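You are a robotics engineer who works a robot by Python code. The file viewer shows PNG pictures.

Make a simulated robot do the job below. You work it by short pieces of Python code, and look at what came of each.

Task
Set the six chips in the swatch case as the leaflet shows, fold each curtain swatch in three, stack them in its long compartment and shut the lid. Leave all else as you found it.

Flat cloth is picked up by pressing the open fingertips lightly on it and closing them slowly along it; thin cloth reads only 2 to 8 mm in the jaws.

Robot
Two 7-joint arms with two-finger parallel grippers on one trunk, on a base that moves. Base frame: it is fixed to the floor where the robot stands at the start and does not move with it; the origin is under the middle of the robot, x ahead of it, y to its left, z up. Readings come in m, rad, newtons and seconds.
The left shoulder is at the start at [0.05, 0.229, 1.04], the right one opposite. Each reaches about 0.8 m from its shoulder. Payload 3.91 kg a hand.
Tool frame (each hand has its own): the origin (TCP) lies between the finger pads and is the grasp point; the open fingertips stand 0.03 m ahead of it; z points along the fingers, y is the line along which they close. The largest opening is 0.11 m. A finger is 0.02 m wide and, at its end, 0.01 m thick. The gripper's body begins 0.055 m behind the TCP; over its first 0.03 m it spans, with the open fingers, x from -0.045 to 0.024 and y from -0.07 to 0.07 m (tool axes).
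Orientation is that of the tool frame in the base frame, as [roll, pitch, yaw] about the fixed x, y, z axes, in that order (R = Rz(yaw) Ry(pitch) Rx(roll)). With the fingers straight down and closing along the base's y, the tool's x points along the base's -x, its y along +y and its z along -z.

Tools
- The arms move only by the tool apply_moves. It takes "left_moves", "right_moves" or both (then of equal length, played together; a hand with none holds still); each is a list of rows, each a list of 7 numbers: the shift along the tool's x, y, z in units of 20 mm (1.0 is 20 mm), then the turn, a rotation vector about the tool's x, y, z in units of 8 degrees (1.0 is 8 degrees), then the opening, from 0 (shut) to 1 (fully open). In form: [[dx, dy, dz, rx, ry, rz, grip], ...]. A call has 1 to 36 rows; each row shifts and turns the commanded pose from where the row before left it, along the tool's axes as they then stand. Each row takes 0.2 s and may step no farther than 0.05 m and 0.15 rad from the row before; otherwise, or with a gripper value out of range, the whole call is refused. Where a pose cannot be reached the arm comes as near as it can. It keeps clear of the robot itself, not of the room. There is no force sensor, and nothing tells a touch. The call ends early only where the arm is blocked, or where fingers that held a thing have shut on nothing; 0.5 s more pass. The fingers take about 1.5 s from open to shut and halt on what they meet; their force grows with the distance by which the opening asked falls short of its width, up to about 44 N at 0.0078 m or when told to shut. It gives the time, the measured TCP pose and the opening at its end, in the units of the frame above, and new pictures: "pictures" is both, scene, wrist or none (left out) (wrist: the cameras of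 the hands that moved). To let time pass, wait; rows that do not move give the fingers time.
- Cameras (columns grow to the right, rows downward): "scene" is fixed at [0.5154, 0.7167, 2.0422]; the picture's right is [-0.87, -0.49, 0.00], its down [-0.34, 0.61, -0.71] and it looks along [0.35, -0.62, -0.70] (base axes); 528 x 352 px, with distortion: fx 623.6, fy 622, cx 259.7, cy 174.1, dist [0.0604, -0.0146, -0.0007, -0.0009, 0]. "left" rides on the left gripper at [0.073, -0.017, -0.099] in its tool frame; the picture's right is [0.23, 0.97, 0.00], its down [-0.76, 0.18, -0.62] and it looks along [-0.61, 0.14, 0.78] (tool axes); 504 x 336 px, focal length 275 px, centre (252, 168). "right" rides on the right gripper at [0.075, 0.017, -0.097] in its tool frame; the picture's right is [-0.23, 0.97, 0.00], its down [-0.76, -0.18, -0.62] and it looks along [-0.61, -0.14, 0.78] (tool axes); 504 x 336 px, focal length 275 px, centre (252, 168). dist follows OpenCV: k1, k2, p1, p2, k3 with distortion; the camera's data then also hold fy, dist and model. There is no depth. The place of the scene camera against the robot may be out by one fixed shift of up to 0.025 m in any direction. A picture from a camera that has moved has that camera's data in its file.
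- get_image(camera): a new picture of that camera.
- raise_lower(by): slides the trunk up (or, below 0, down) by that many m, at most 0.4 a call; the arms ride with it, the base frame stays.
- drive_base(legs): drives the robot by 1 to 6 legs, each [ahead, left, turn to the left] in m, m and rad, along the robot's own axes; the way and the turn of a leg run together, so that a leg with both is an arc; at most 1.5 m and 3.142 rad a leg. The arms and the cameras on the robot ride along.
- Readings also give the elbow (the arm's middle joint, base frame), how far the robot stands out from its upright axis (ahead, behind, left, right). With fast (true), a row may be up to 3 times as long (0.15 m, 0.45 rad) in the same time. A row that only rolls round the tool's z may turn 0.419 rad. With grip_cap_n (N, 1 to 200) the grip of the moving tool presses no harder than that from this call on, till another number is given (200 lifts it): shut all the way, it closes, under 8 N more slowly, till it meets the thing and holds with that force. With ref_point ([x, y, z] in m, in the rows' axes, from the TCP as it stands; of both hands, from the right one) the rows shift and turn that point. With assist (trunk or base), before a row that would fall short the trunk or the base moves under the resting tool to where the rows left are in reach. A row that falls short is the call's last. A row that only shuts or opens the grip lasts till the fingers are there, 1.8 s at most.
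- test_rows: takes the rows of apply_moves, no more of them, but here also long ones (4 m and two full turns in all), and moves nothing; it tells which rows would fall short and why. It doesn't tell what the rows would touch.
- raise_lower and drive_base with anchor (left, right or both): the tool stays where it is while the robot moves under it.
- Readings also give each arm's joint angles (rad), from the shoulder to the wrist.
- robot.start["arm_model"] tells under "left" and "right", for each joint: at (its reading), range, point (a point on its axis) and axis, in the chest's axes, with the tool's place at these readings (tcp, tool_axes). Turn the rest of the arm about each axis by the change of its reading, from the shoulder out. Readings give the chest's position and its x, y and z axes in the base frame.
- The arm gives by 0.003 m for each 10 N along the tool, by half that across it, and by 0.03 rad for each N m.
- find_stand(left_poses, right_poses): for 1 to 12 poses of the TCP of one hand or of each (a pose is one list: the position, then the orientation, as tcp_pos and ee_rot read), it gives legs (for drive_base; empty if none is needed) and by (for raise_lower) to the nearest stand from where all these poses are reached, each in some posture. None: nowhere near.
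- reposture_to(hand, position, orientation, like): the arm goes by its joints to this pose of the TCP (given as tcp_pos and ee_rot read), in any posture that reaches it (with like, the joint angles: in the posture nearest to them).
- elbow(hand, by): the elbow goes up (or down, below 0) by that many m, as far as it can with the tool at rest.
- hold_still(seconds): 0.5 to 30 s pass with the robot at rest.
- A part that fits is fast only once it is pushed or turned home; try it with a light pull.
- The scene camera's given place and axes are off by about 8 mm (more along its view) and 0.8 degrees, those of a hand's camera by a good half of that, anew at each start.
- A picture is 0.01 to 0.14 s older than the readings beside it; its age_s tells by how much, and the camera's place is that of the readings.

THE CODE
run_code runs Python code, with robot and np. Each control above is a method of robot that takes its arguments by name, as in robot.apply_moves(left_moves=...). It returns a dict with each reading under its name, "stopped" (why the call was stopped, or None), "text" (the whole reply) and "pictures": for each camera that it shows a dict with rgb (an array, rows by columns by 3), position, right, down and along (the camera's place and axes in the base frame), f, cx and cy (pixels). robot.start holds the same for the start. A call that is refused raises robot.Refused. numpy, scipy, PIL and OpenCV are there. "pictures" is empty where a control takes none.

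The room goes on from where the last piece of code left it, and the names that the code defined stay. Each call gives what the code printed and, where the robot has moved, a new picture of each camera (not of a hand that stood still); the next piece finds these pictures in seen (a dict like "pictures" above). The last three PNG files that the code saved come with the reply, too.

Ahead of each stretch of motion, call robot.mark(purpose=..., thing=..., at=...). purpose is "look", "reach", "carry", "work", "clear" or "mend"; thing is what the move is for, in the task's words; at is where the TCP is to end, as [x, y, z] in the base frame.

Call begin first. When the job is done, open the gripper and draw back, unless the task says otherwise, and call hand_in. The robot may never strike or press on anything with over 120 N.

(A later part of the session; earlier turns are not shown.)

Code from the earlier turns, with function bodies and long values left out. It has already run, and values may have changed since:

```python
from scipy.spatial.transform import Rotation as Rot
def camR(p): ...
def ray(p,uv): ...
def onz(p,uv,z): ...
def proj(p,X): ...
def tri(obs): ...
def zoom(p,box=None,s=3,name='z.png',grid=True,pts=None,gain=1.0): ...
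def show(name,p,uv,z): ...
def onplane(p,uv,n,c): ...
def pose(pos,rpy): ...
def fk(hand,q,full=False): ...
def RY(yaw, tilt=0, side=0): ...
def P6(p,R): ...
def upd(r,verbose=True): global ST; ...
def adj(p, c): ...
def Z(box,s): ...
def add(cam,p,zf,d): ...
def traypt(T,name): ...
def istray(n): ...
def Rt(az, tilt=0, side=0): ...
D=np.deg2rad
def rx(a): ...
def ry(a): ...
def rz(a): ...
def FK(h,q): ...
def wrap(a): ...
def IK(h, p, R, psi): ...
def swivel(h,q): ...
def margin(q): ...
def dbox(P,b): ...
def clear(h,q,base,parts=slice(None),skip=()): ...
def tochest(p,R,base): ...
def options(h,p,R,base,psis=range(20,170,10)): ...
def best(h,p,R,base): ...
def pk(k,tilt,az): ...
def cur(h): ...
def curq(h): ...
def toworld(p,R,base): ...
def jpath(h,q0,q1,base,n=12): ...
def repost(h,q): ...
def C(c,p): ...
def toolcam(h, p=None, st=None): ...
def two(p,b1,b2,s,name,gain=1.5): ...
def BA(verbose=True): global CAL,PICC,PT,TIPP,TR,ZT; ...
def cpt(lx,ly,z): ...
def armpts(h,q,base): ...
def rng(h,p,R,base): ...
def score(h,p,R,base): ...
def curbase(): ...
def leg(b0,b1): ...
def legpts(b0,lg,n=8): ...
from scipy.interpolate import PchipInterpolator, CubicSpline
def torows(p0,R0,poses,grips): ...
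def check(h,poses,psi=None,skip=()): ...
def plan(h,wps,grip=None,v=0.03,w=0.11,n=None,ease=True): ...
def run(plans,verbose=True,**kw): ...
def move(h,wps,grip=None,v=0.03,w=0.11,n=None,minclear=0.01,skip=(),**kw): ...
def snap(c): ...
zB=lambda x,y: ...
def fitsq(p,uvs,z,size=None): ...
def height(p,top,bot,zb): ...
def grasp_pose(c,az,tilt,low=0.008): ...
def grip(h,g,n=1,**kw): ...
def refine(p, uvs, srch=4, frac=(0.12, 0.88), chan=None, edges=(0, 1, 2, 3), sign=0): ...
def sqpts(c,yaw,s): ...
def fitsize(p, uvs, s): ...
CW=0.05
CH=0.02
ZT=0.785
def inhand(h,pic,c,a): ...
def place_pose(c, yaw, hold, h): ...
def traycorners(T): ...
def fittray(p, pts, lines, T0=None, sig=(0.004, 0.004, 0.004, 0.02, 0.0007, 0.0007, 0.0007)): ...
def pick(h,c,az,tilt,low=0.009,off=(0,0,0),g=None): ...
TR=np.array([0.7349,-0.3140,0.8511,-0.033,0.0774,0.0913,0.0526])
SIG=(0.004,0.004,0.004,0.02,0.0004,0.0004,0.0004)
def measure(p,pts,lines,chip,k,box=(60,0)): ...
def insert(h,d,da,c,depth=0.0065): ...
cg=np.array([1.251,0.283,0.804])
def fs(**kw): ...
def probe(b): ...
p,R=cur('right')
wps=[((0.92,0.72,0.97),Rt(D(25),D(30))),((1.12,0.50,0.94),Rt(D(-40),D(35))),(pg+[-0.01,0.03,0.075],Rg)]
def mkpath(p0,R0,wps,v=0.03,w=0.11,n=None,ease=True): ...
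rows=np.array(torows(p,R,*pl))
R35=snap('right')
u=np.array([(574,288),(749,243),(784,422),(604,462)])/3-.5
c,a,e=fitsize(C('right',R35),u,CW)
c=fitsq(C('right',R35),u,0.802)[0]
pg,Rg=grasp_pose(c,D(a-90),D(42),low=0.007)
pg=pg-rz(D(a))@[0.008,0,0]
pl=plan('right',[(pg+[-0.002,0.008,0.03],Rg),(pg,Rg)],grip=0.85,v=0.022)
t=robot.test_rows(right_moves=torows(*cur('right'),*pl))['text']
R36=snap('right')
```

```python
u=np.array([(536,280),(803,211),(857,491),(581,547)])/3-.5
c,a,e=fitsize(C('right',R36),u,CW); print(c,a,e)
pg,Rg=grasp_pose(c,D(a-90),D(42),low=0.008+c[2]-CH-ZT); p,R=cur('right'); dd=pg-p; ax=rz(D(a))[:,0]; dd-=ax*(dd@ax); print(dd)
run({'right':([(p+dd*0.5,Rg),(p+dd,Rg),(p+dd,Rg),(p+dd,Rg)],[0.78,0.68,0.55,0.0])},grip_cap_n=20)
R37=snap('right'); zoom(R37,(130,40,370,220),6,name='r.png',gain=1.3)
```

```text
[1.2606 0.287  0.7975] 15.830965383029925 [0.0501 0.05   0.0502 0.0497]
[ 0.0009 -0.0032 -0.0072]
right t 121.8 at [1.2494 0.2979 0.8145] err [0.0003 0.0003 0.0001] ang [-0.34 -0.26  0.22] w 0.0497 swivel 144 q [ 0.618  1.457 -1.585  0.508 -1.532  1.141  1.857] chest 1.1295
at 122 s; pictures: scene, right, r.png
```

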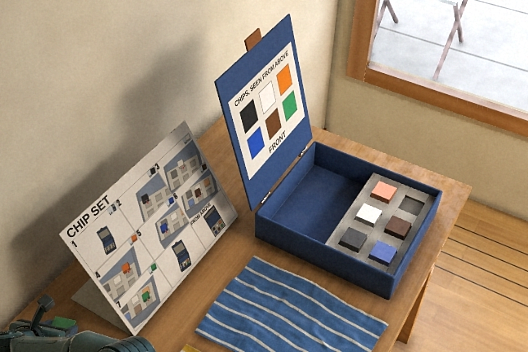

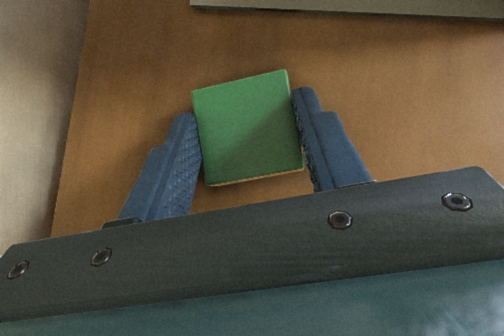

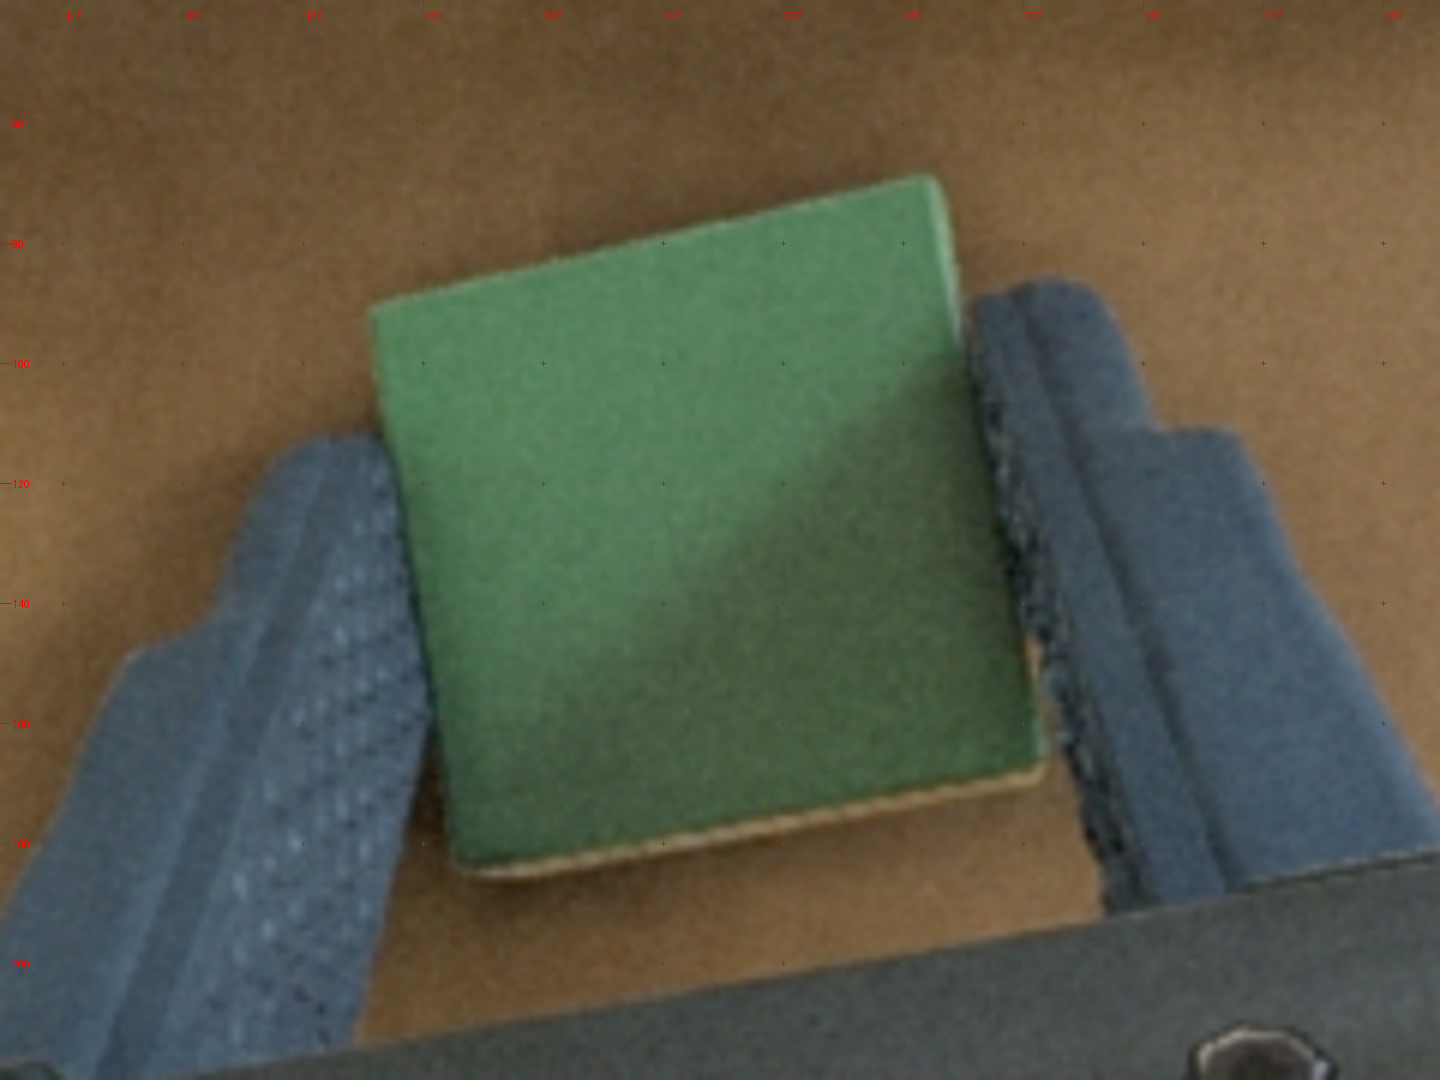

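```python
u=np.array([Z((130,40),6)(*x) for x in [(369,308),(936,172),(1047,767),(455,872)]])
c,a,e=fitsize(C('right',R37),u,CW); HOLD=inhand('right',R37,c,a); print(c,a,e,HOLD[0])
Tn=TR.copy(); Tn[0]=0.735; Tn[1]=-0.3155; Tn[2]=0.849; Tn[3]=-0.032
pe,Re=place_pose(traypt(Tn,'FR'),Tn[3]+np.pi/2,HOLD,0.006); print(pe,Re[:,2])
bs=(0.33,0.02,D(-2),curbase()[3])
ph=pe+[-0.01,0.01,0.08]
for o in options('right',ph,Re,bs,range(45,106,15)):
    if o[1][5]>0: print(o[0],o[1],round(o[2],2))
for o in options('right',pe,Re,bs,range(45,106,15)):
    if o[1][5]>0: print('place',o[0],o[1],round(o[2],2))
pc,Rcc=tochest(ph,Re,bs); pw,Rw=toworld(pc,Rcc,curbase()); print(pc,pw)
p,R=cur('right')
wps=[(p+[-0.012,0.015,0.05],R),((1.15,0.44,0.945),Rt(D(-45),D(42))),((1.02,0.60,0.965),Rt(D(15),D(42))),(pw,Rw)]
pl=plan('right',wps,v=0.04,w=0.13); print(len(pl[0]),robot.test_rows(right_moves=torows(p,R,*pl))['text']); check('right',pl[0],psi=D(110))
def hipclear(b):
    P=np.array([[0.13,0.16,0],[0.13,-0.16,0],[0,0.175,0],[0,-0.175,0],[-0.11,0.15,0],[-0.11,-0.15,0]])@rz(b[2]).T+[b[0],b[1],0]
    return round(float((0.603+0.033*P[:,1]-P[:,0]).min()),3)
b0=curbase(); b1=(0.31,0.28,D(55),b0[3]); legs=[leg(b0,b1),leg(b1,bs)]
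print([hipclear(x) for bb,lg in ((b0,legs[0]),(b1,legs[1])) for x in legpts(bb,lg,7)])
```

```text
[1.2524 0.2851 0.797 ] 15.534696731964786 [0.0499 0.0502 0.0502 0.0497] [-0.0021  0.0007  0.0218]
[ 0.6802 -0.4046  0.8925] [ 0.6742 -0.0135 -0.7385]
45 [-0.3159  0.7772  0.7224  2.4331 -2.1444  1.5588  0.2207] 0.08
45 [ 2.8257  2.3644 -2.4192  2.4331 -2.1444  1.5588  0.2207] 0.08
60 [-0.5759  0.9518  0.8209  2.4331 -2.0779  1.3452  0.3493] 0.08
60 [ 2.5657  2.1898 -2.3207  2.4331 -2.0779  1.3452  0.3493] 0.08
75 [-0.9513  1.0984  1.0432  2.4331 -2.0367  1.1251  0.4722] 0.08
75 [ 2.1903  2.0432 -2.0984  2.4331 -2.0367  1.1251  0.4722] 0.08
90 [ 1.6377  1.963  -1.6945  2.4331 -2.0239  0.9018  0.6019] 0.08
105 [ 1.021   1.9909 -1.2257  2.4331 -2.0536  0.6793  0.7595] 0.08
place 45 [-0.4051  0.6209  0.5939  2.3213 -2.3169  1.3436  0.0562] 0.19
place 45 [ 2.7365  2.5207 -2.5477  2.3213 -2.3169  1.3436  0.0562] 0.02
place 60 [-0.5812  0.8172  0.5979  2.3213 -2.2734  1.1609  0.2257] 0.19
place 60 [ 2.5603  2.3244 -2.5437  2.3213 -2.2734  1.1609  0.2257] 0.02
place 75 [-0.8098  1.0089  0.6672  2.3213 -2.2629  0.9739  0.4039] 0.19
place 75 [ 2.3318  2.1327 -2.4744  2.3213 -2.2629  0.9739  0.4039] 0.09
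place 90 [ 1.9705  1.9607 -2.2642  2.3213 -2.2973  0.7885  0.6091] 0.19
place 105 [ 1.3128  1.855  -1.7529  2.3213 -2.4043  0.6142  0.8744] 0.19
[ 0.3545 -0.4024 -0.157 ] [0.8723 0.6813 0.9725]
25 every row is in reach
right rows 25 swivel 110 clear (0.053, 'table', 0) margin 0.08
[0.032, 0.036, 0.044, 0.053, 0.066, 0.08, 0.097, 0.097, 0.074, 0.063, 0.064, 0.079, 0.106, 0.143]
at 122 s; pictures: scene
```

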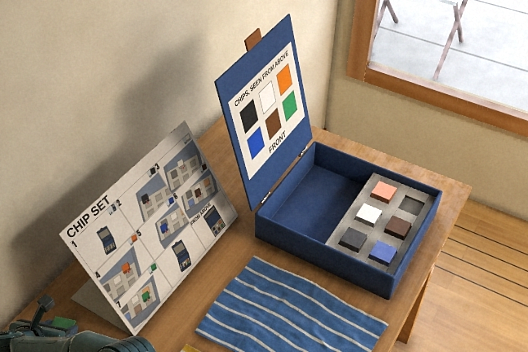

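```python
bs=(0.22,-0.13,D(-2),curbase()[3])
ph=pe+[-0.01,0.01,0.075]
pc,Rcc=tochest(ph,Re,bs); pw,Rw=toworld(pc,Rcc,curbase()); print(pc,pw)
p,R=cur('right')
wps=[(p+[-0.012,0.015,0.05],R),((1.14,0.47,0.94),Rt(D(-42),D(42))),((0.96,0.70,0.96),Rt(D(20),D(42))),(pw,Rw)]
pl=plan('right',wps,v=0.04,w=0.13); t=robot.test_rows(right_moves=torows(p,R,*pl))['text']; print(t); assert t.startswith('every'); assert check('right',pl[0],psi=D(110))>0.03
robot.mark(purpose='carry',thing='green chip',at=[float(x) for x in pe-[0,0,0.012]])
run({'right':pl})
b0=curbase(); legs=[leg(b0,bs)]
for x in legpts(b0,legs[0],9): print(np.round(x,3),hipclear(x),clear('right',curq('right'),x),clear('left',curq('left'),x))
b1=(0.31,0.30,D(58),b0[3]); legs=[leg(b0,b1),leg(b1,bs)]
for bb,lg in ((b0,legs[0]),(b1,legs[1])):
    for x in legpts(bb,lg,5): print(np.round(x,3),hipclear(x),clear('right',curq('right'),x),clear('left',curq('left'),x))
```

```text
[ 0.4592 -0.2487 -0.162 ] [0.7439 0.8159 0.9675]
every row is in reach
right rows 25 swivel 110 clear (0.054, 'table', 0) margin 0.2
right t 127.3 at [0.7426 0.8144 0.9689] err [-0.0013 -0.0015  0.0014] ang [ 0.1  -0.11 -0.02] w 0.0493 swivel 77 q [ 0.986  1.138 -0.993  2.32  -2.372  1.396  1.084] chest 1.128
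[0.405 0.419 1.359 1.128] 0.032 (0.19428489154888154, 'table') (0.26789877700548104, 'table')
[0.427 0.344 1.185 1.128] -0.008 (0.19428489154888154, 'table') (0.20293101663984092, 'table')
[0.436 0.266 1.011 1.128] -0.028 (0.18320836151943515, 'leaflet') (0.16578941588468565, 'table')
[0.431 0.187 0.837 1.128] -0.028 (0.13110450050696343, 'lid') (0.1557349719759223, 'table')
[0.412 0.111 0.662 1.128] -0.008 (0.11393928854185253, 'case') (0.155734744136274, 'table')
[0.381 0.039 0.488 1.128] 0.031 (0.11393928854185253, 'case') (0.155734744136274, 'table')
[ 0.337 -0.026  0.314  1.128] 0.088 (0.10828489154888159, 'case') (0.155734744136274, 'table')
[ 0.283 -0.083  0.139  1.128] 0.161 (0.10828489154888159, 'case') (0.155734744136274, 'table')
[ 0.22  -0.13  -0.035  1.128] 0.248 (0.11547902998670044, 'case') (0.13766913586532903, 'case')
[0.405 0.419 1.359 1.128] 0.032 (0.19428489154888154, 'table') (0.26789877700548104, 'table')
[0.385 0.386 1.273 1.128] 0.042 (0.19428489154888154, 'table') (0.2572633618513694, 'table')
[0.363 0.355 1.186 1.128] 0.057 (0.19428489154888154, 'table') (0.24909127747126714, 'table')
[0.337 0.327 1.099 1.128] 0.076 (0.19428489154888154, 'table') (0.24332462472598207, 'table')
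[0.31  0.3   1.012 1.128] 0.099 (0.19428489154888154, 'table') (0.239905696105326, 'table')
[0.31  0.3   1.012 1.128] 0.099 (0.19428489154888154, 'table') (0.239905696105326, 'table')
[0.331 0.187 0.75  1.128] 0.073 (0.13766457262444853, 'case') (0.17096902805933697, 'table')
[0.323 0.073 0.489 1.128] 0.09 (0.11393928854185253, 'case') (0.15573894200743613, 'table')
[ 0.285 -0.035  0.227  1.128] 0.15 (0.10828489154888159, 'case') (0.155734744136274, 'table')
[ 0.22  -0.13  -0.035  1.128] 0.248 (0.11547902998670044, 'case') (0.13766913586532903, 'case')
at 127 s; pictures: scene, right
```

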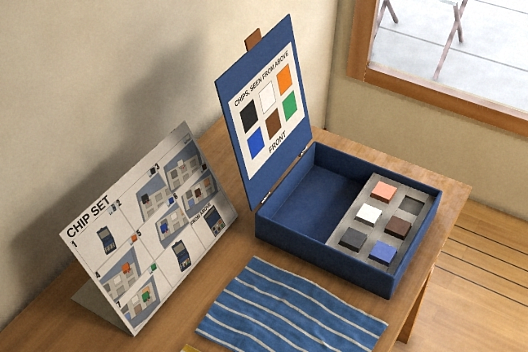

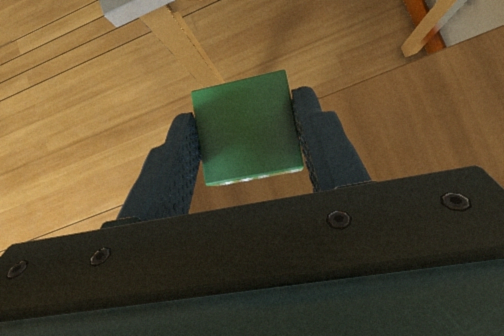

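```python
r=upd(robot.drive_base(legs=legs)); print(curbase())
R38=snap('right'); L7=snap('left')
zoom(R38,name='r.png',gain=1.2,pts=proj(C('right',R38),np.array(list(traycorners(Tn).values()))))
```

```text
t 132.1 stopped None base [0.2196, -0.1269, -0.045] chest z 1.128
  left [0.6238, 0.0259, 0.9101] [-3.14, -0.437, 0.22] 0.1102 el [0.4841, 0.2888, 0.9961] q [0.942, 0.752, -1.072, 2.295, -2.351, 1.887, 1.496]
  right [0.6625, -0.396, 0.9684] [-3.14, -0.742, -0.035] 0.0493 el [0.3702, -0.6389, 1.0569] q [0.984, 1.14, -0.993, 2.32, -2.372, 1.395, 1.086]
(0.2167, -0.1277, -0.04471491952970288, 1.128)
at 132 s; pictures: scene, right, left, r.png
```

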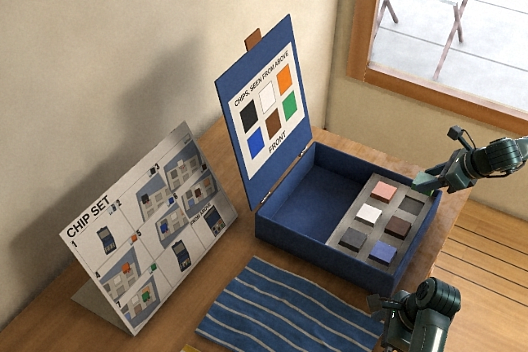

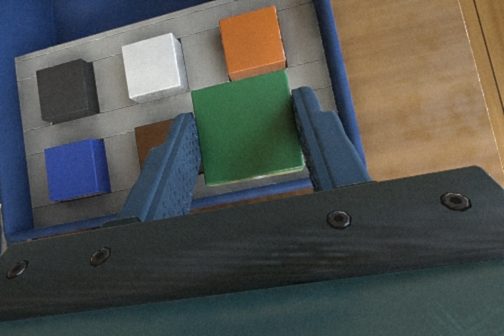

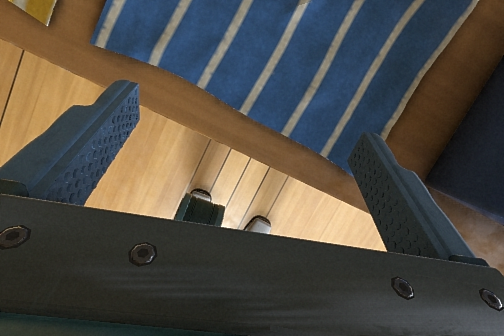

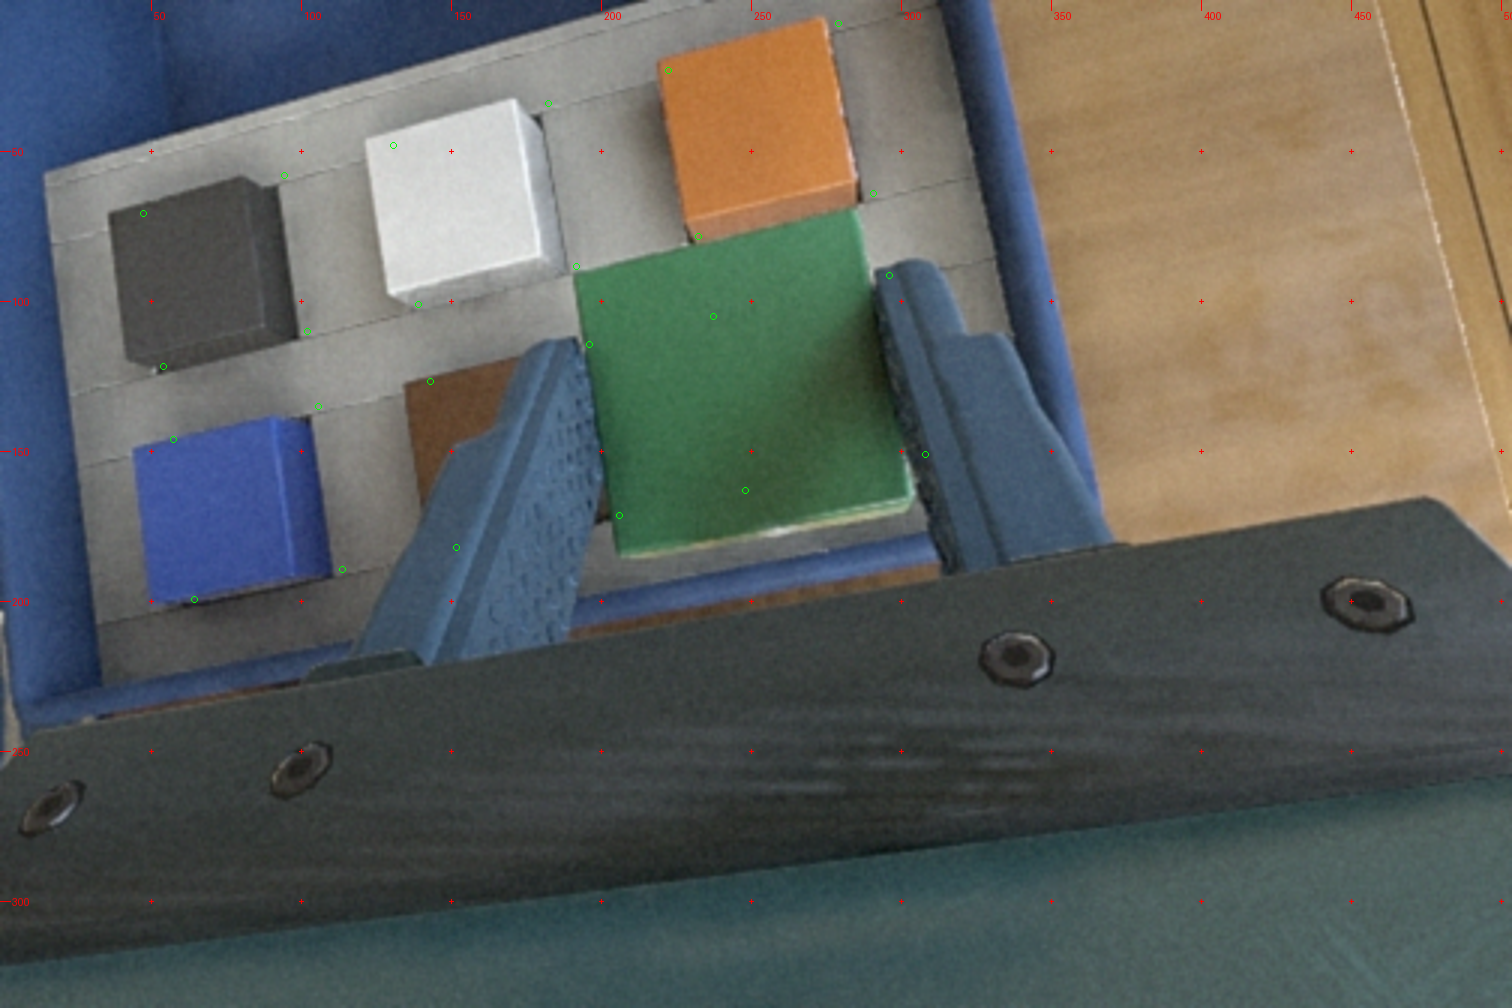

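```python
z3=Z((0,0),3); p38=C('right',R38)
Tn=fittray(p38,{k:z3(*v) for k,v in {'BL.br':(276,185),'BL.fr':(300,339),'BM.br':(541,115),'BM.fr':(568,274),'BR.fr':(863,202),'BR.fl':(688,245),'FL.br':(310,416),'FL.fr':(333,575)}.items()},[('FL','f',z3(105,623)),('FL','b',z3(80,465)),('BR','f',z3(975,178))],T0=Tn,sig=SIG)
pe,Re=place_pose(traypt(Tn,'FR')+rz(Tn[3])@[-0.008,0,0],Tn[3]+np.pi/2,HOLD,0.007)
move('right',[(pe+[0,0,0.03],Re),(pe,Re)],v=0.025)
R39=snap('right'); p39=C('right',R39)
zoom(R39,(90,0,370,210),6,name='r.png',gain=1.3,pts=proj(p39,np.array(list(traycorners(Tn).values()))))
```

```text
tray fit [ 0.7334 -0.3119  0.8482 -0.0331  0.0773  0.0915  0.0524] res [ 0.4 -0.3 -0.2  0.1 -0.4 -0.6 -0.3  0.3 -0.1  0.6  0.5  0.1  0.1 -0.5
  0.2  0.6  0.5 -0.6  0.4]
right rows 6 swivel 77 clear (0.049, 'case', 5) margin 0.2
right t 133.7 at [ 0.6703 -0.4008  0.8929] err [-0.0003  0.      0.0001] ang [ 0.12 -0.12 -0.2 ] w 0.0493 swivel 80 q [ 0.813  1.126 -1.072  2.232 -2.583  1.218  1.117] chest 1.128
at 134 s; pictures: scene, right, r.png
```

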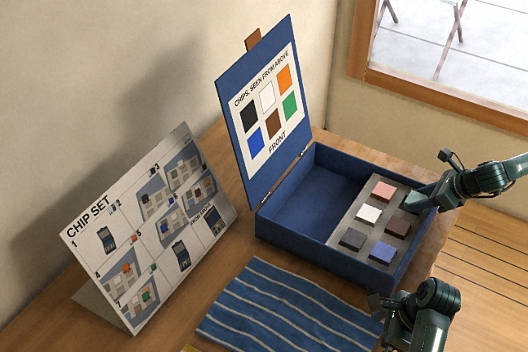

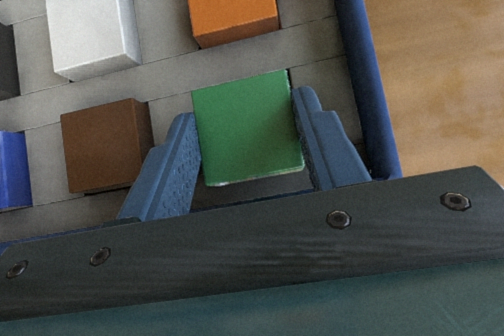

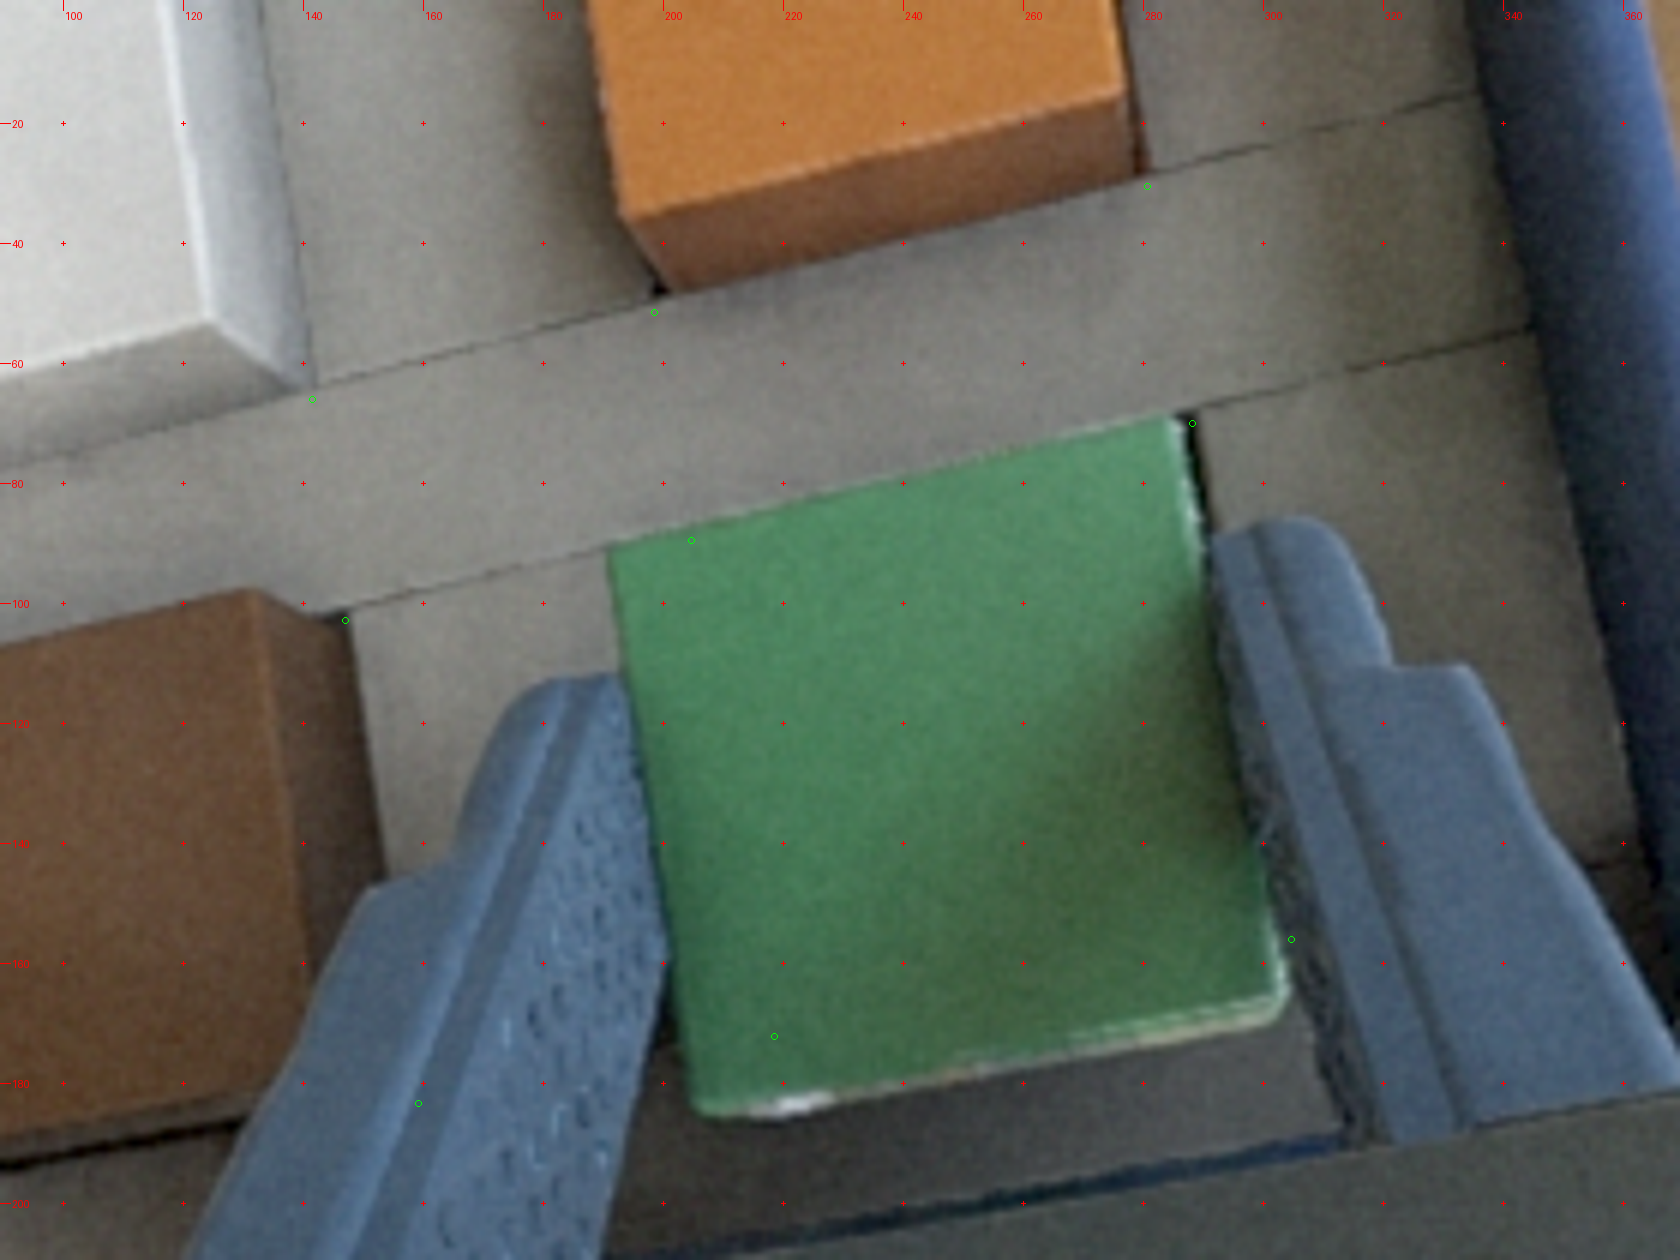

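```python
d,da,c,T=measure(p39,{'BR.fl':(654,297),'BR.fr':(1148,173),'FM.br':(347,609),'FR.br':(1195,409),'BM.fr':(315,388)},
 [('BR','f',(1475,92)),('FR','b',(1528,327)),('FR','b',(590,551)),('BM','f',(5,470)),('FR','f',(1620,862)),('FM','f',(5,1172)),('FM','f',(235,1127)),('FM','r',(385,865))],[(607,548),(1176,411),(1288,1006),(695,1112)],'FR',box=(90,0))
assert abs(d[1])<0.004 and 0.004<d[0]<0.013 and d[2]<-0.003
insert('right',d,da,c,depth=0.0062)
R40=snap('right'); p40=C('right',R40)
zoom(R40,(90,0,370,210),5,name='r.png',gain=1.3,pts=proj(p40,np.array(list(traycorners(T).values()))))
```

```text
tray fit [ 0.7345 -0.3123  0.8483 -0.0308  0.0772  0.0914  0.0525] res [ 0.   0.6  0.1  0.   0.1 -0.1 -0.1 -0.2 -0.2  0.1  0.5 -0.3 -0.   0.3
 -0.1  0.1 -0.1 -0.2]
chip [ 0.6832 -0.4003  0.8757] -1.9662333951360174 [0.05   0.0501 0.0502 0.0496] offset to rim level [ 0.0099 -0.0023 -0.0074] yaw 0.20348806329158878
right t 135.1 at [ 0.6799 -0.4035  0.8791] err [-0.0003 -0.0004 -0.0002] ang [-0.    0.    0.37] w 0.0493 swivel 80 q [ 0.794  1.108 -1.08   2.178 -2.602  1.171  1.096] chest 1.128
at 135 s; pictures: scene, right, r.png
```

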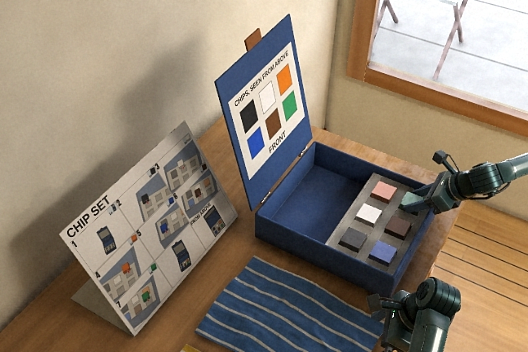

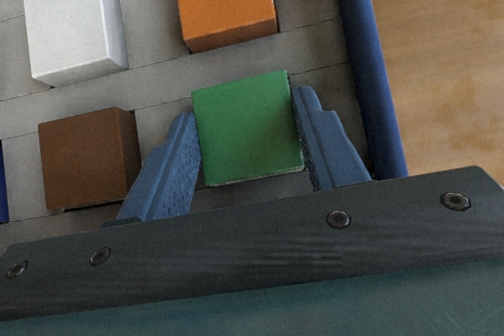

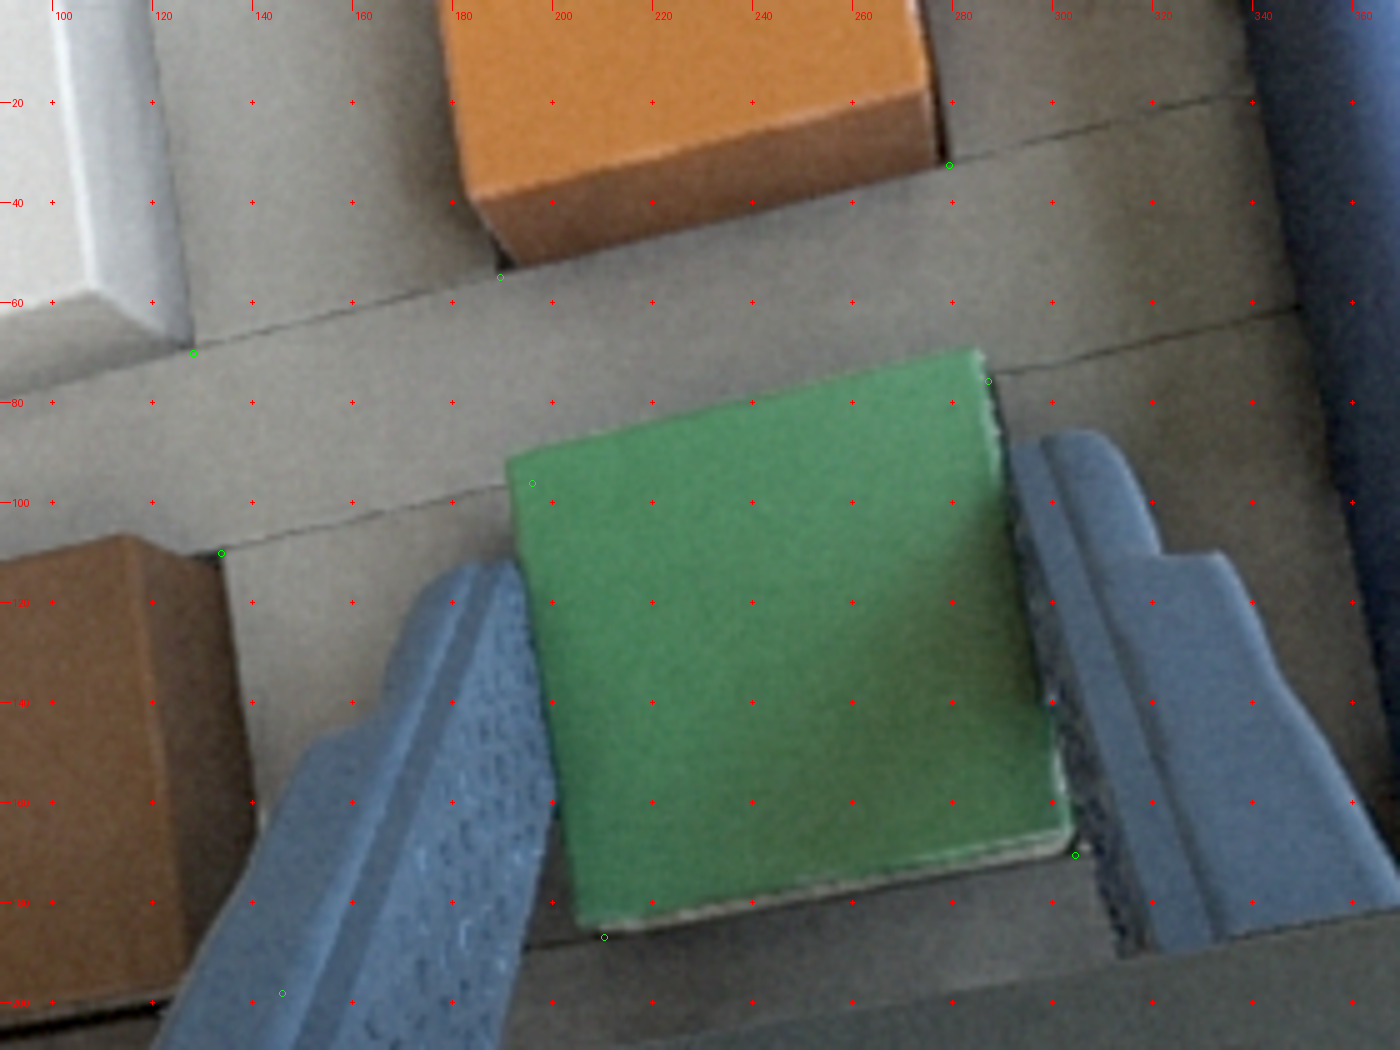

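```python
robot.mark(purpose='clear',thing='green chip',at=[0.66,-0.39,0.95])
grip('right',0.55)
bs=(0.375,0.04,D(-2.9),curbase()[3])
for bz in (1.128,1.18):
  for name,p in (('near',(0.64,-0.065,0.815)),('mid',(0.75,-0.07,0.90)),('far',(0.975,-0.085,0.815)),('lift',(0.78,-0.07,1.03))):
    o=[x for x in options('right',np.array(p),Rt(D(-93)),bs[:3]+(bz,),range(45,136,15)) if x[1][5]>0 and x[1][1]<1.57]
    print(bz,name,[(x[0],round(x[2],2)) for x in o], o[len(o)//2][1] if o else None)
```

```text
right t 135.7 at [ 0.68   -0.4034  0.8793] err [0.0001 0.0001 0.0002] ang [0. 0. 0.] w 0.0605 swivel 80 q [ 0.794  1.108 -1.08   2.178 -2.602  1.171  1.096] chest 1.128
1.128 near [(90, 0.06), (105, 0.16), (120, 0.22), (135, 0.11)] [ 1.805   0.3545 -2.294   2.2953 -1.8492  0.9508 -2.7623]
1.128 mid [(60, 0.06), (75, 0.04), (90, 0.0), (120, 0.02), (135, 0.1)] [ 1.5004  0.5888 -1.6198  2.0143 -1.6616  1.5165  3.0019]
1.128 far [(45, 0.38), (60, 0.46), (75, 0.52), (90, 0.52), (105, 0.51), (120, 0.44), (135, 0.19)] [ 1.3708  0.1231 -1.6207  0.7234 -1.648   1.3732  2.1855]
1.128 lift [(75, 0.07), (90, 0.1), (105, 0.15), (120, 0.24), (135, 0.3)] [ 1.979   0.5373 -1.7586  1.8593 -1.2283  1.5008  2.8493]
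1.18 near [(45, 0.14), (90, 0.05), (105, 0.17), (120, 0.2), (135, 0.04)] [ 1.4817  0.4562 -2.1694  2.1982 -2.0471  1.1223 -2.8332]
1.18 mid [(60, 0.15), (75, 0.07), (90, 0.01), (135, 0.01)] [ 1.4045  0.5775 -1.6834  1.977  -1.7808  1.4409  2.9937]
1.18 far [(45, 0.38), (60, 0.42), (75, 0.44), (90, 0.45), (105, 0.43), (120, 0.4), (135, 0.17)] [ 1.2846  0.044  -1.6398  0.5524 -1.6554  1.2857  2.103 ]
1.18 lift [(75, 0.09), (90, 0.09), (105, 0.12), (120, 0.19), (135, 0.26)] [ 1.8879  0.5381 -1.8122  1.8966 -1.3352  1.4162  2.8798]
at 136 s; pictures: scene, right
```

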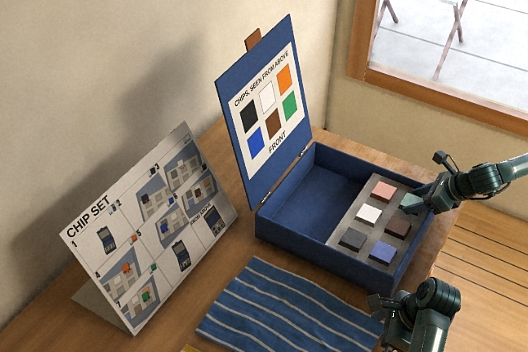

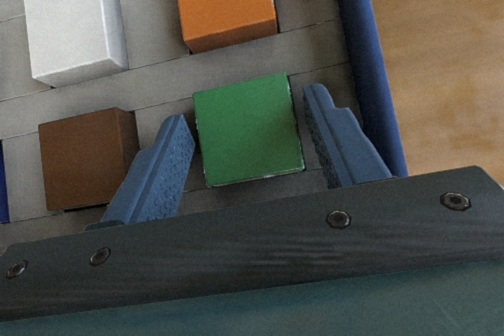

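```python
for bx,bz in ((0.36,1.128),(0.37,1.16)):
  bs=(bx,0.04,D(-2.9),bz)
  for name,p in (('near',(0.645,-0.068,0.815)),('hover',(0.645,-0.068,0.875)),('mid',(0.73,-0.07,0.89)),('far',(0.955,-0.085,0.815)),('lift',(0.76,-0.07,1.03))):
    o=[x for x in options('right',np.array(p),Rt(D(-93)),bs,range(30,136,15)) if x[1][5]<0 and x[1][1]<1.57]
    print(bz,name,[(x[0],round(x[2],2)) for x in o], [x[1] for x in o if x[0]==75])
b=curbase()
qRt=[q for q in IK('right',np.array([0.30,-0.105,-0.24]),Rt(D(-90)),D(80)) if q[5]<0 and q[1]<1.57][0]
qLt=[q for q in IK('left',np.array([0.30,0.105,-0.24]),Rt(D(90)),D(80)) if q[5]<0 and q[1]<1.57][0]
print(qRt,qLt)
q0=[q for q in IK('right',*tochest(np.array([0.655,-0.40,0.95]),cur('right')[1],b),D(78)) if q[5]>0 and q[1]<1.57][0]
jpath('right',q0,qRt,b,9); jpath('left',curq('left'),qLt,b,9)
```

```text
1.128 near [(60, 0.18), (75, 0.27), (90, 0.27), (105, 0.27), (120, 0.27), (135, 0.11)] [array([ 1.0583,  0.6239, -1.5315,  2.24  ,  1.0826, -1.6201,  0.0264])]
1.128 hover [(60, 0.06), (75, 0.2), (90, 0.2), (105, 0.2), (120, 0.2), (135, 0.19)] [array([ 1.1633,  0.6143, -1.4239,  2.3111,  1.2615, -1.7222,  0.0795])]
1.128 mid [(60, 0.07), (75, 0.28), (90, 0.49), (105, 0.49), (120, 0.4), (135, 0.19)] [array([ 1.2204,  0.5738, -1.3457,  2.0283,  1.3189, -1.7239, -0.1672])]
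1.128 far [(30, 0.31), (45, 0.37), (60, 0.44), (75, 0.54), (90, 0.55), (105, 0.53), (120, 0.43), (135, 0.19)] [array([ 1.2726,  0.1393, -1.3644,  0.7751,  1.2487, -1.4719, -0.948 ])]
1.128 lift [(75, 0.09), (90, 0.3), (105, 0.51), (120, 0.54), (135, 0.3)] [array([ 1.5048,  0.5026, -1.1925,  1.8791,  1.6217, -1.9183, -0.1946])]
1.16 near [(45, 0.09), (60, 0.25), (75, 0.3), (90, 0.3), (105, 0.3), (120, 0.23), (135, 0.06)] [array([ 1.0051,  0.6251, -1.5984,  2.2148,  0.9886, -1.5624,  0.0297])]
1.16 hover [(60, 0.12), (75, 0.2), (90, 0.2), (105, 0.2), (120, 0.2), (135, 0.15)] [array([ 1.1044,  0.6233, -1.4978,  2.3097,  1.1545, -1.6715,  0.0821])]
1.16 mid [(60, 0.12), (75, 0.33), (90, 0.47), (105, 0.47), (120, 0.36), (135, 0.16)] [array([ 1.1577,  0.5847, -1.3902,  2.0421,  1.2405, -1.6753, -0.1605])]
1.16 far [(30, 0.36), (45, 0.42), (60, 0.49), (75, 0.55), (90, 0.56), (105, 0.54), (120, 0.42), (135, 0.17)] [array([ 1.2167,  0.1496, -1.3784,  0.7939,  1.2256, -1.4216, -0.9327])]
1.16 lift [(75, 0.13), (90, 0.35), (105, 0.56), (120, 0.51), (135, 0.28)] [array([ 1.437 ,  0.5263, -1.2195,  1.9448,  1.5648, -1.8766, -0.1719])]
[ 1.2734  0.6654 -1.471   2.3086  1.3402 -1.6633  0.0499] [ 1.2734  0.6654 -1.471   2.3086  1.3402 -1.6633  0.0499]
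0.0 [ 0.655 -0.4    0.95 ] [ 0.3562 -0.6431  1.0514] (0.10328931605055423, 'case')
0.12 [ 0.6114 -0.2753  0.9517] [ 0.374  -0.6344  1.0454] (0.09181912238025407, 'case')
0.25 [ 0.5698 -0.1904  1.0119] [ 0.392  -0.6247  1.0413] (0.11856850854108616, 'case')
0.38 [ 0.5686 -0.1559  1.0861] [ 0.41   -0.6139  1.0391] (0.1573795688844789, 'case')
0.5 [ 0.6093 -0.1544  1.1209] [ 0.4279 -0.6021  1.0387] (0.16173128155247668, 'case')
0.62 [ 0.6553 -0.1629  1.089 ] [ 0.4453 -0.5893  1.0402] (0.12630574286595952, 'case')
0.75 [ 0.66   -0.1741  1.007 ] [ 0.4622 -0.5756  1.0434] (0.09834674829706841, 'case')
0.88 [ 0.6039 -0.1984  0.9235] [ 0.4782 -0.5611  1.0483] (0.10625748047958768, 'case')
1.0 [ 0.5113 -0.2466  0.888 ] [ 0.4933 -0.5458  1.0548] (0.09593985125841, 'case')
0.0 [0.6234 0.0247 0.9104] [0.4837 0.2881 0.9955] (0.1377684936144936, 'case')
0.12 [ 0.553  -0.077   0.9094] [0.4905 0.2849 1.0018] (0.14631477267646475, 'case')
0.25 [ 0.4824 -0.1492  0.9707] [0.4969 0.2817 1.0084] (0.13959141004493936, 'case')
0.38 [ 0.4664 -0.1881  1.0603] [0.5031 0.2785 1.0153] (0.1592417973601744, 'case')
0.5 [ 0.515  -0.2042  1.1181] [0.5091 0.2753 1.0226] (0.16275551985076414, 'case')
0.62 [ 0.5876 -0.2035  1.1021] [0.5147 0.2721 1.0302] (0.14097434558699154, 'case')
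0.75 [ 0.6247 -0.1799  1.0206] [0.52   0.269  1.0381] (0.1302992296240338, 'case')
0.88 [ 0.5954 -0.1232  0.9284] [0.525  0.2659 1.0463] (0.1330000456216911, 'case')
1.0 [ 0.5207 -0.0368  0.888 ] [0.5297 0.2628 1.0548] (0.11683780896617116, 'case')
at 136 s; pictures: none, as the robot has not moved
```

```python
p,R=cur('right')
move('right',[(p+[-0.008,0,0.035],R),((0.65,-0.40,0.955),R)],v=0.03)
R41=snap('right')
qRt=[q for q in IK('right',np.array([0.289,-0.105,-0.24]),Rt(D(-90)),D(80)) if q[5]<0 and q[1]<1.57][0]
qLt=qRt.copy()
robot.mark(purpose='reach',thing='blue curtain swatch',at=[0.654,0.137,0.888])
r=repost('left',qLt)
robot.mark(purpose='reach',thing='blue curtain swatch',at=[0.643,-0.073,0.888])
r=repost('right',qRt)
zoom(R41,name='r.png',gain=1.2)
```

```text
right rows 5 swivel 80 clear (0.039, 'case', 0) margin 0.16
right t 137.3 at [ 0.6501 -0.3995  0.955 ] err [0.0001 0.0005 0.    ] ang [-0.12  0.12  0.06] w 0.0605 swivel 79 q [ 0.946  1.192 -1.012  2.356 -2.398  1.339  1.098] chest 1.1273
t 142.4 stopped None base [0.2195, -0.1272, -0.045] chest z 1.1279
  left [0.51, -0.0358, 0.8875] [3.141, 0.002, 1.523] 0.1102 el [0.528, 0.264, 1.051] q [1.26, 0.667, -1.47, 2.344, 1.33, -1.672, 0.08]
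  right [0.6502, -0.3996, 0.9548] [-3.138, -0.74, -0.019] 0.0605 el [0.355, -0.6452, 1.0601] q [0.944, 1.192, -1.014, 2.356, -2.4, 1.337, 1.098]
t 147.6 stopped None base [0.2195, -0.1272, -0.045] chest z 1.129
  left [0.5101, -0.036, 0.8873] [3.142, 0.003, 1.525] 0.1102 el [0.5279, 0.263, 1.0521] q [1.257, 0.667, -1.471, 2.342, 1.326, -1.669, 0.08]
  right [0.5003, -0.2466, 0.8876] [3.14, -0.002, -1.615] 0.0605 el [0.4931, -0.546, 1.0541] q [1.265, 0.667, -1.478, 2.342, 1.333, -1.669, 0.082]
at 148 s; pictures: scene, right, left, r.png
```

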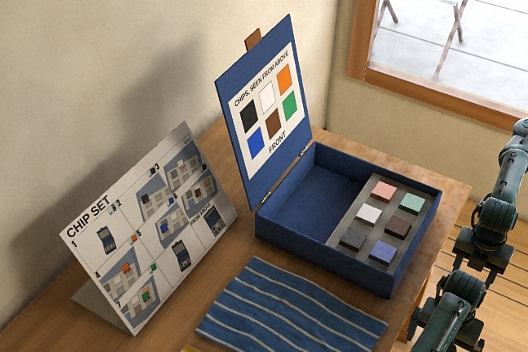

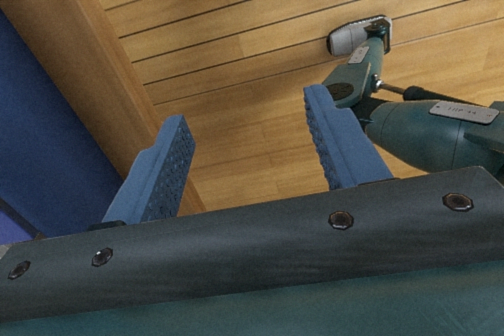

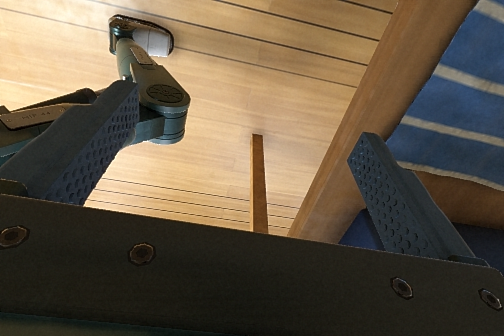

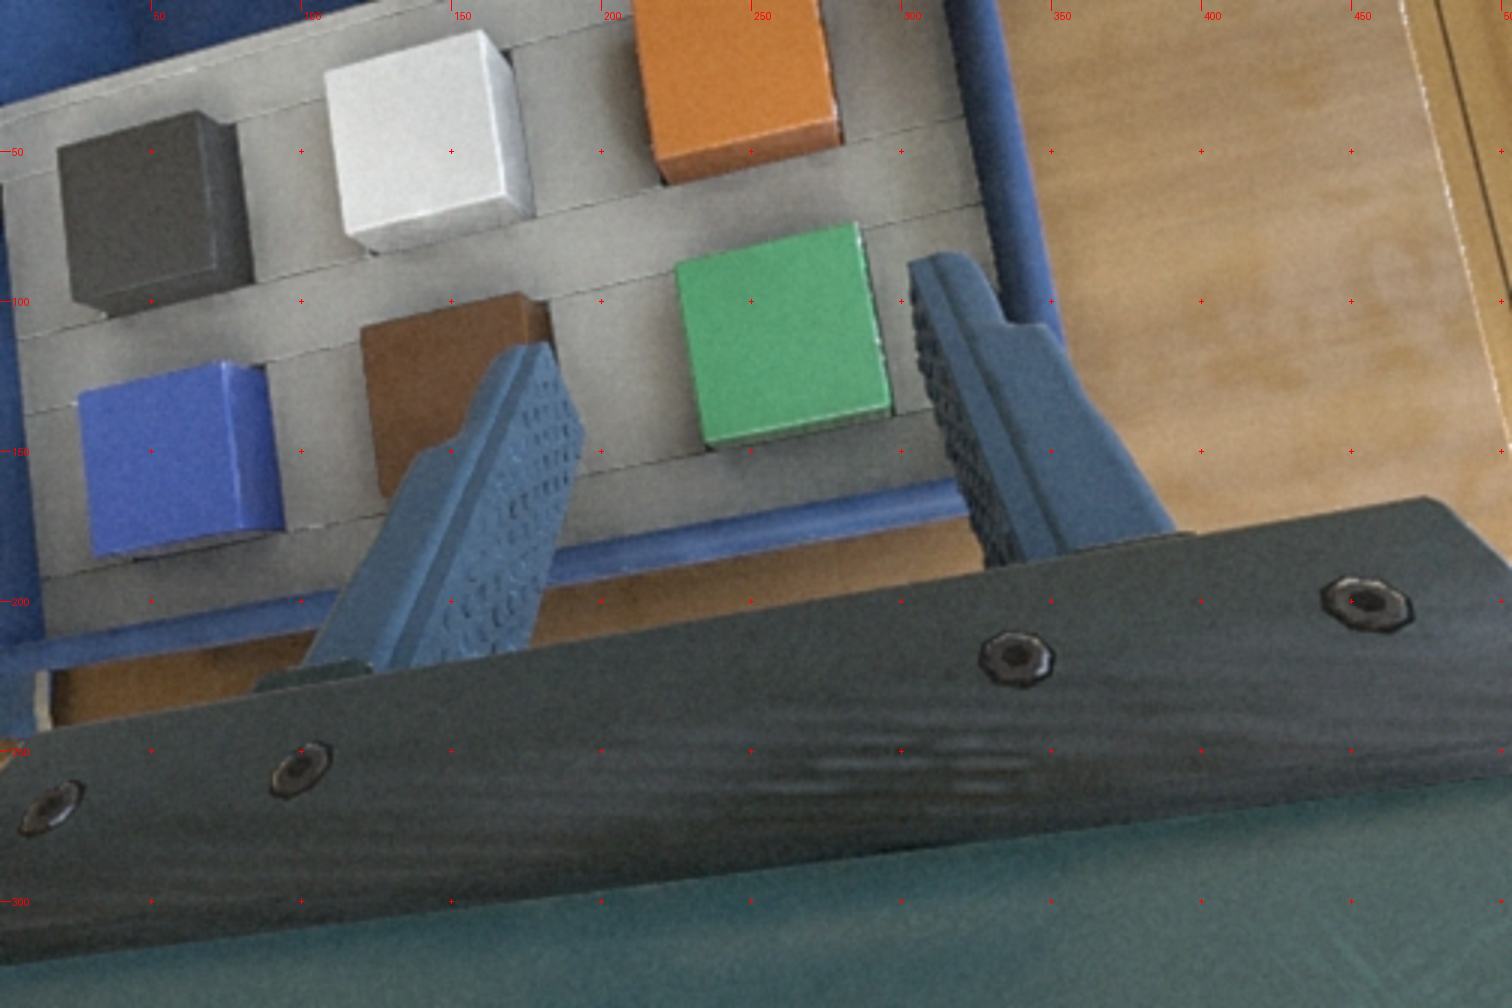

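```python
b0=curbase(); b1=(0.275,0.0,D(-2.8),b0[3]); bs=(0.36,0.046,D(-2.9))
r=upd(robot.drive_base(legs=[leg(b0,b1),leg(b1,bs)])); print(curbase())
L8=snap('left');R42=snap('right')
BN=np.array([PT['blueNR'],PT['blueNL']])
zoom(L8,name='l.png',gain=1.3,pts=proj(C('left',L8),BN));zoom(R42,name='r.png',gain=1.3,pts=proj(C('right',R42),BN))
```

```text
t 150.4 stopped None base [0.3572, 0.0494, -0.048] chest z 1.1288
  left [0.6523, 0.1361, 0.8871] [3.141, 0.004, 1.524] 0.1102 el [0.672, 0.436, 1.0521] q [1.257, 0.665, -1.471, 2.344, 1.325, -1.669, 0.084]
  right [0.6425, -0.0734, 0.8881] [3.14, -0.002, -1.62] 0.0605 el [0.634, -0.373, 1.0541] q [1.267, 0.665, -1.478, 2.342, 1.333, -1.669, 0.086]
(0.359, 0.0453, -0.047516513980835555, 1.1288)
at 150 s; pictures: scene, right, left, l.png, r.png
```

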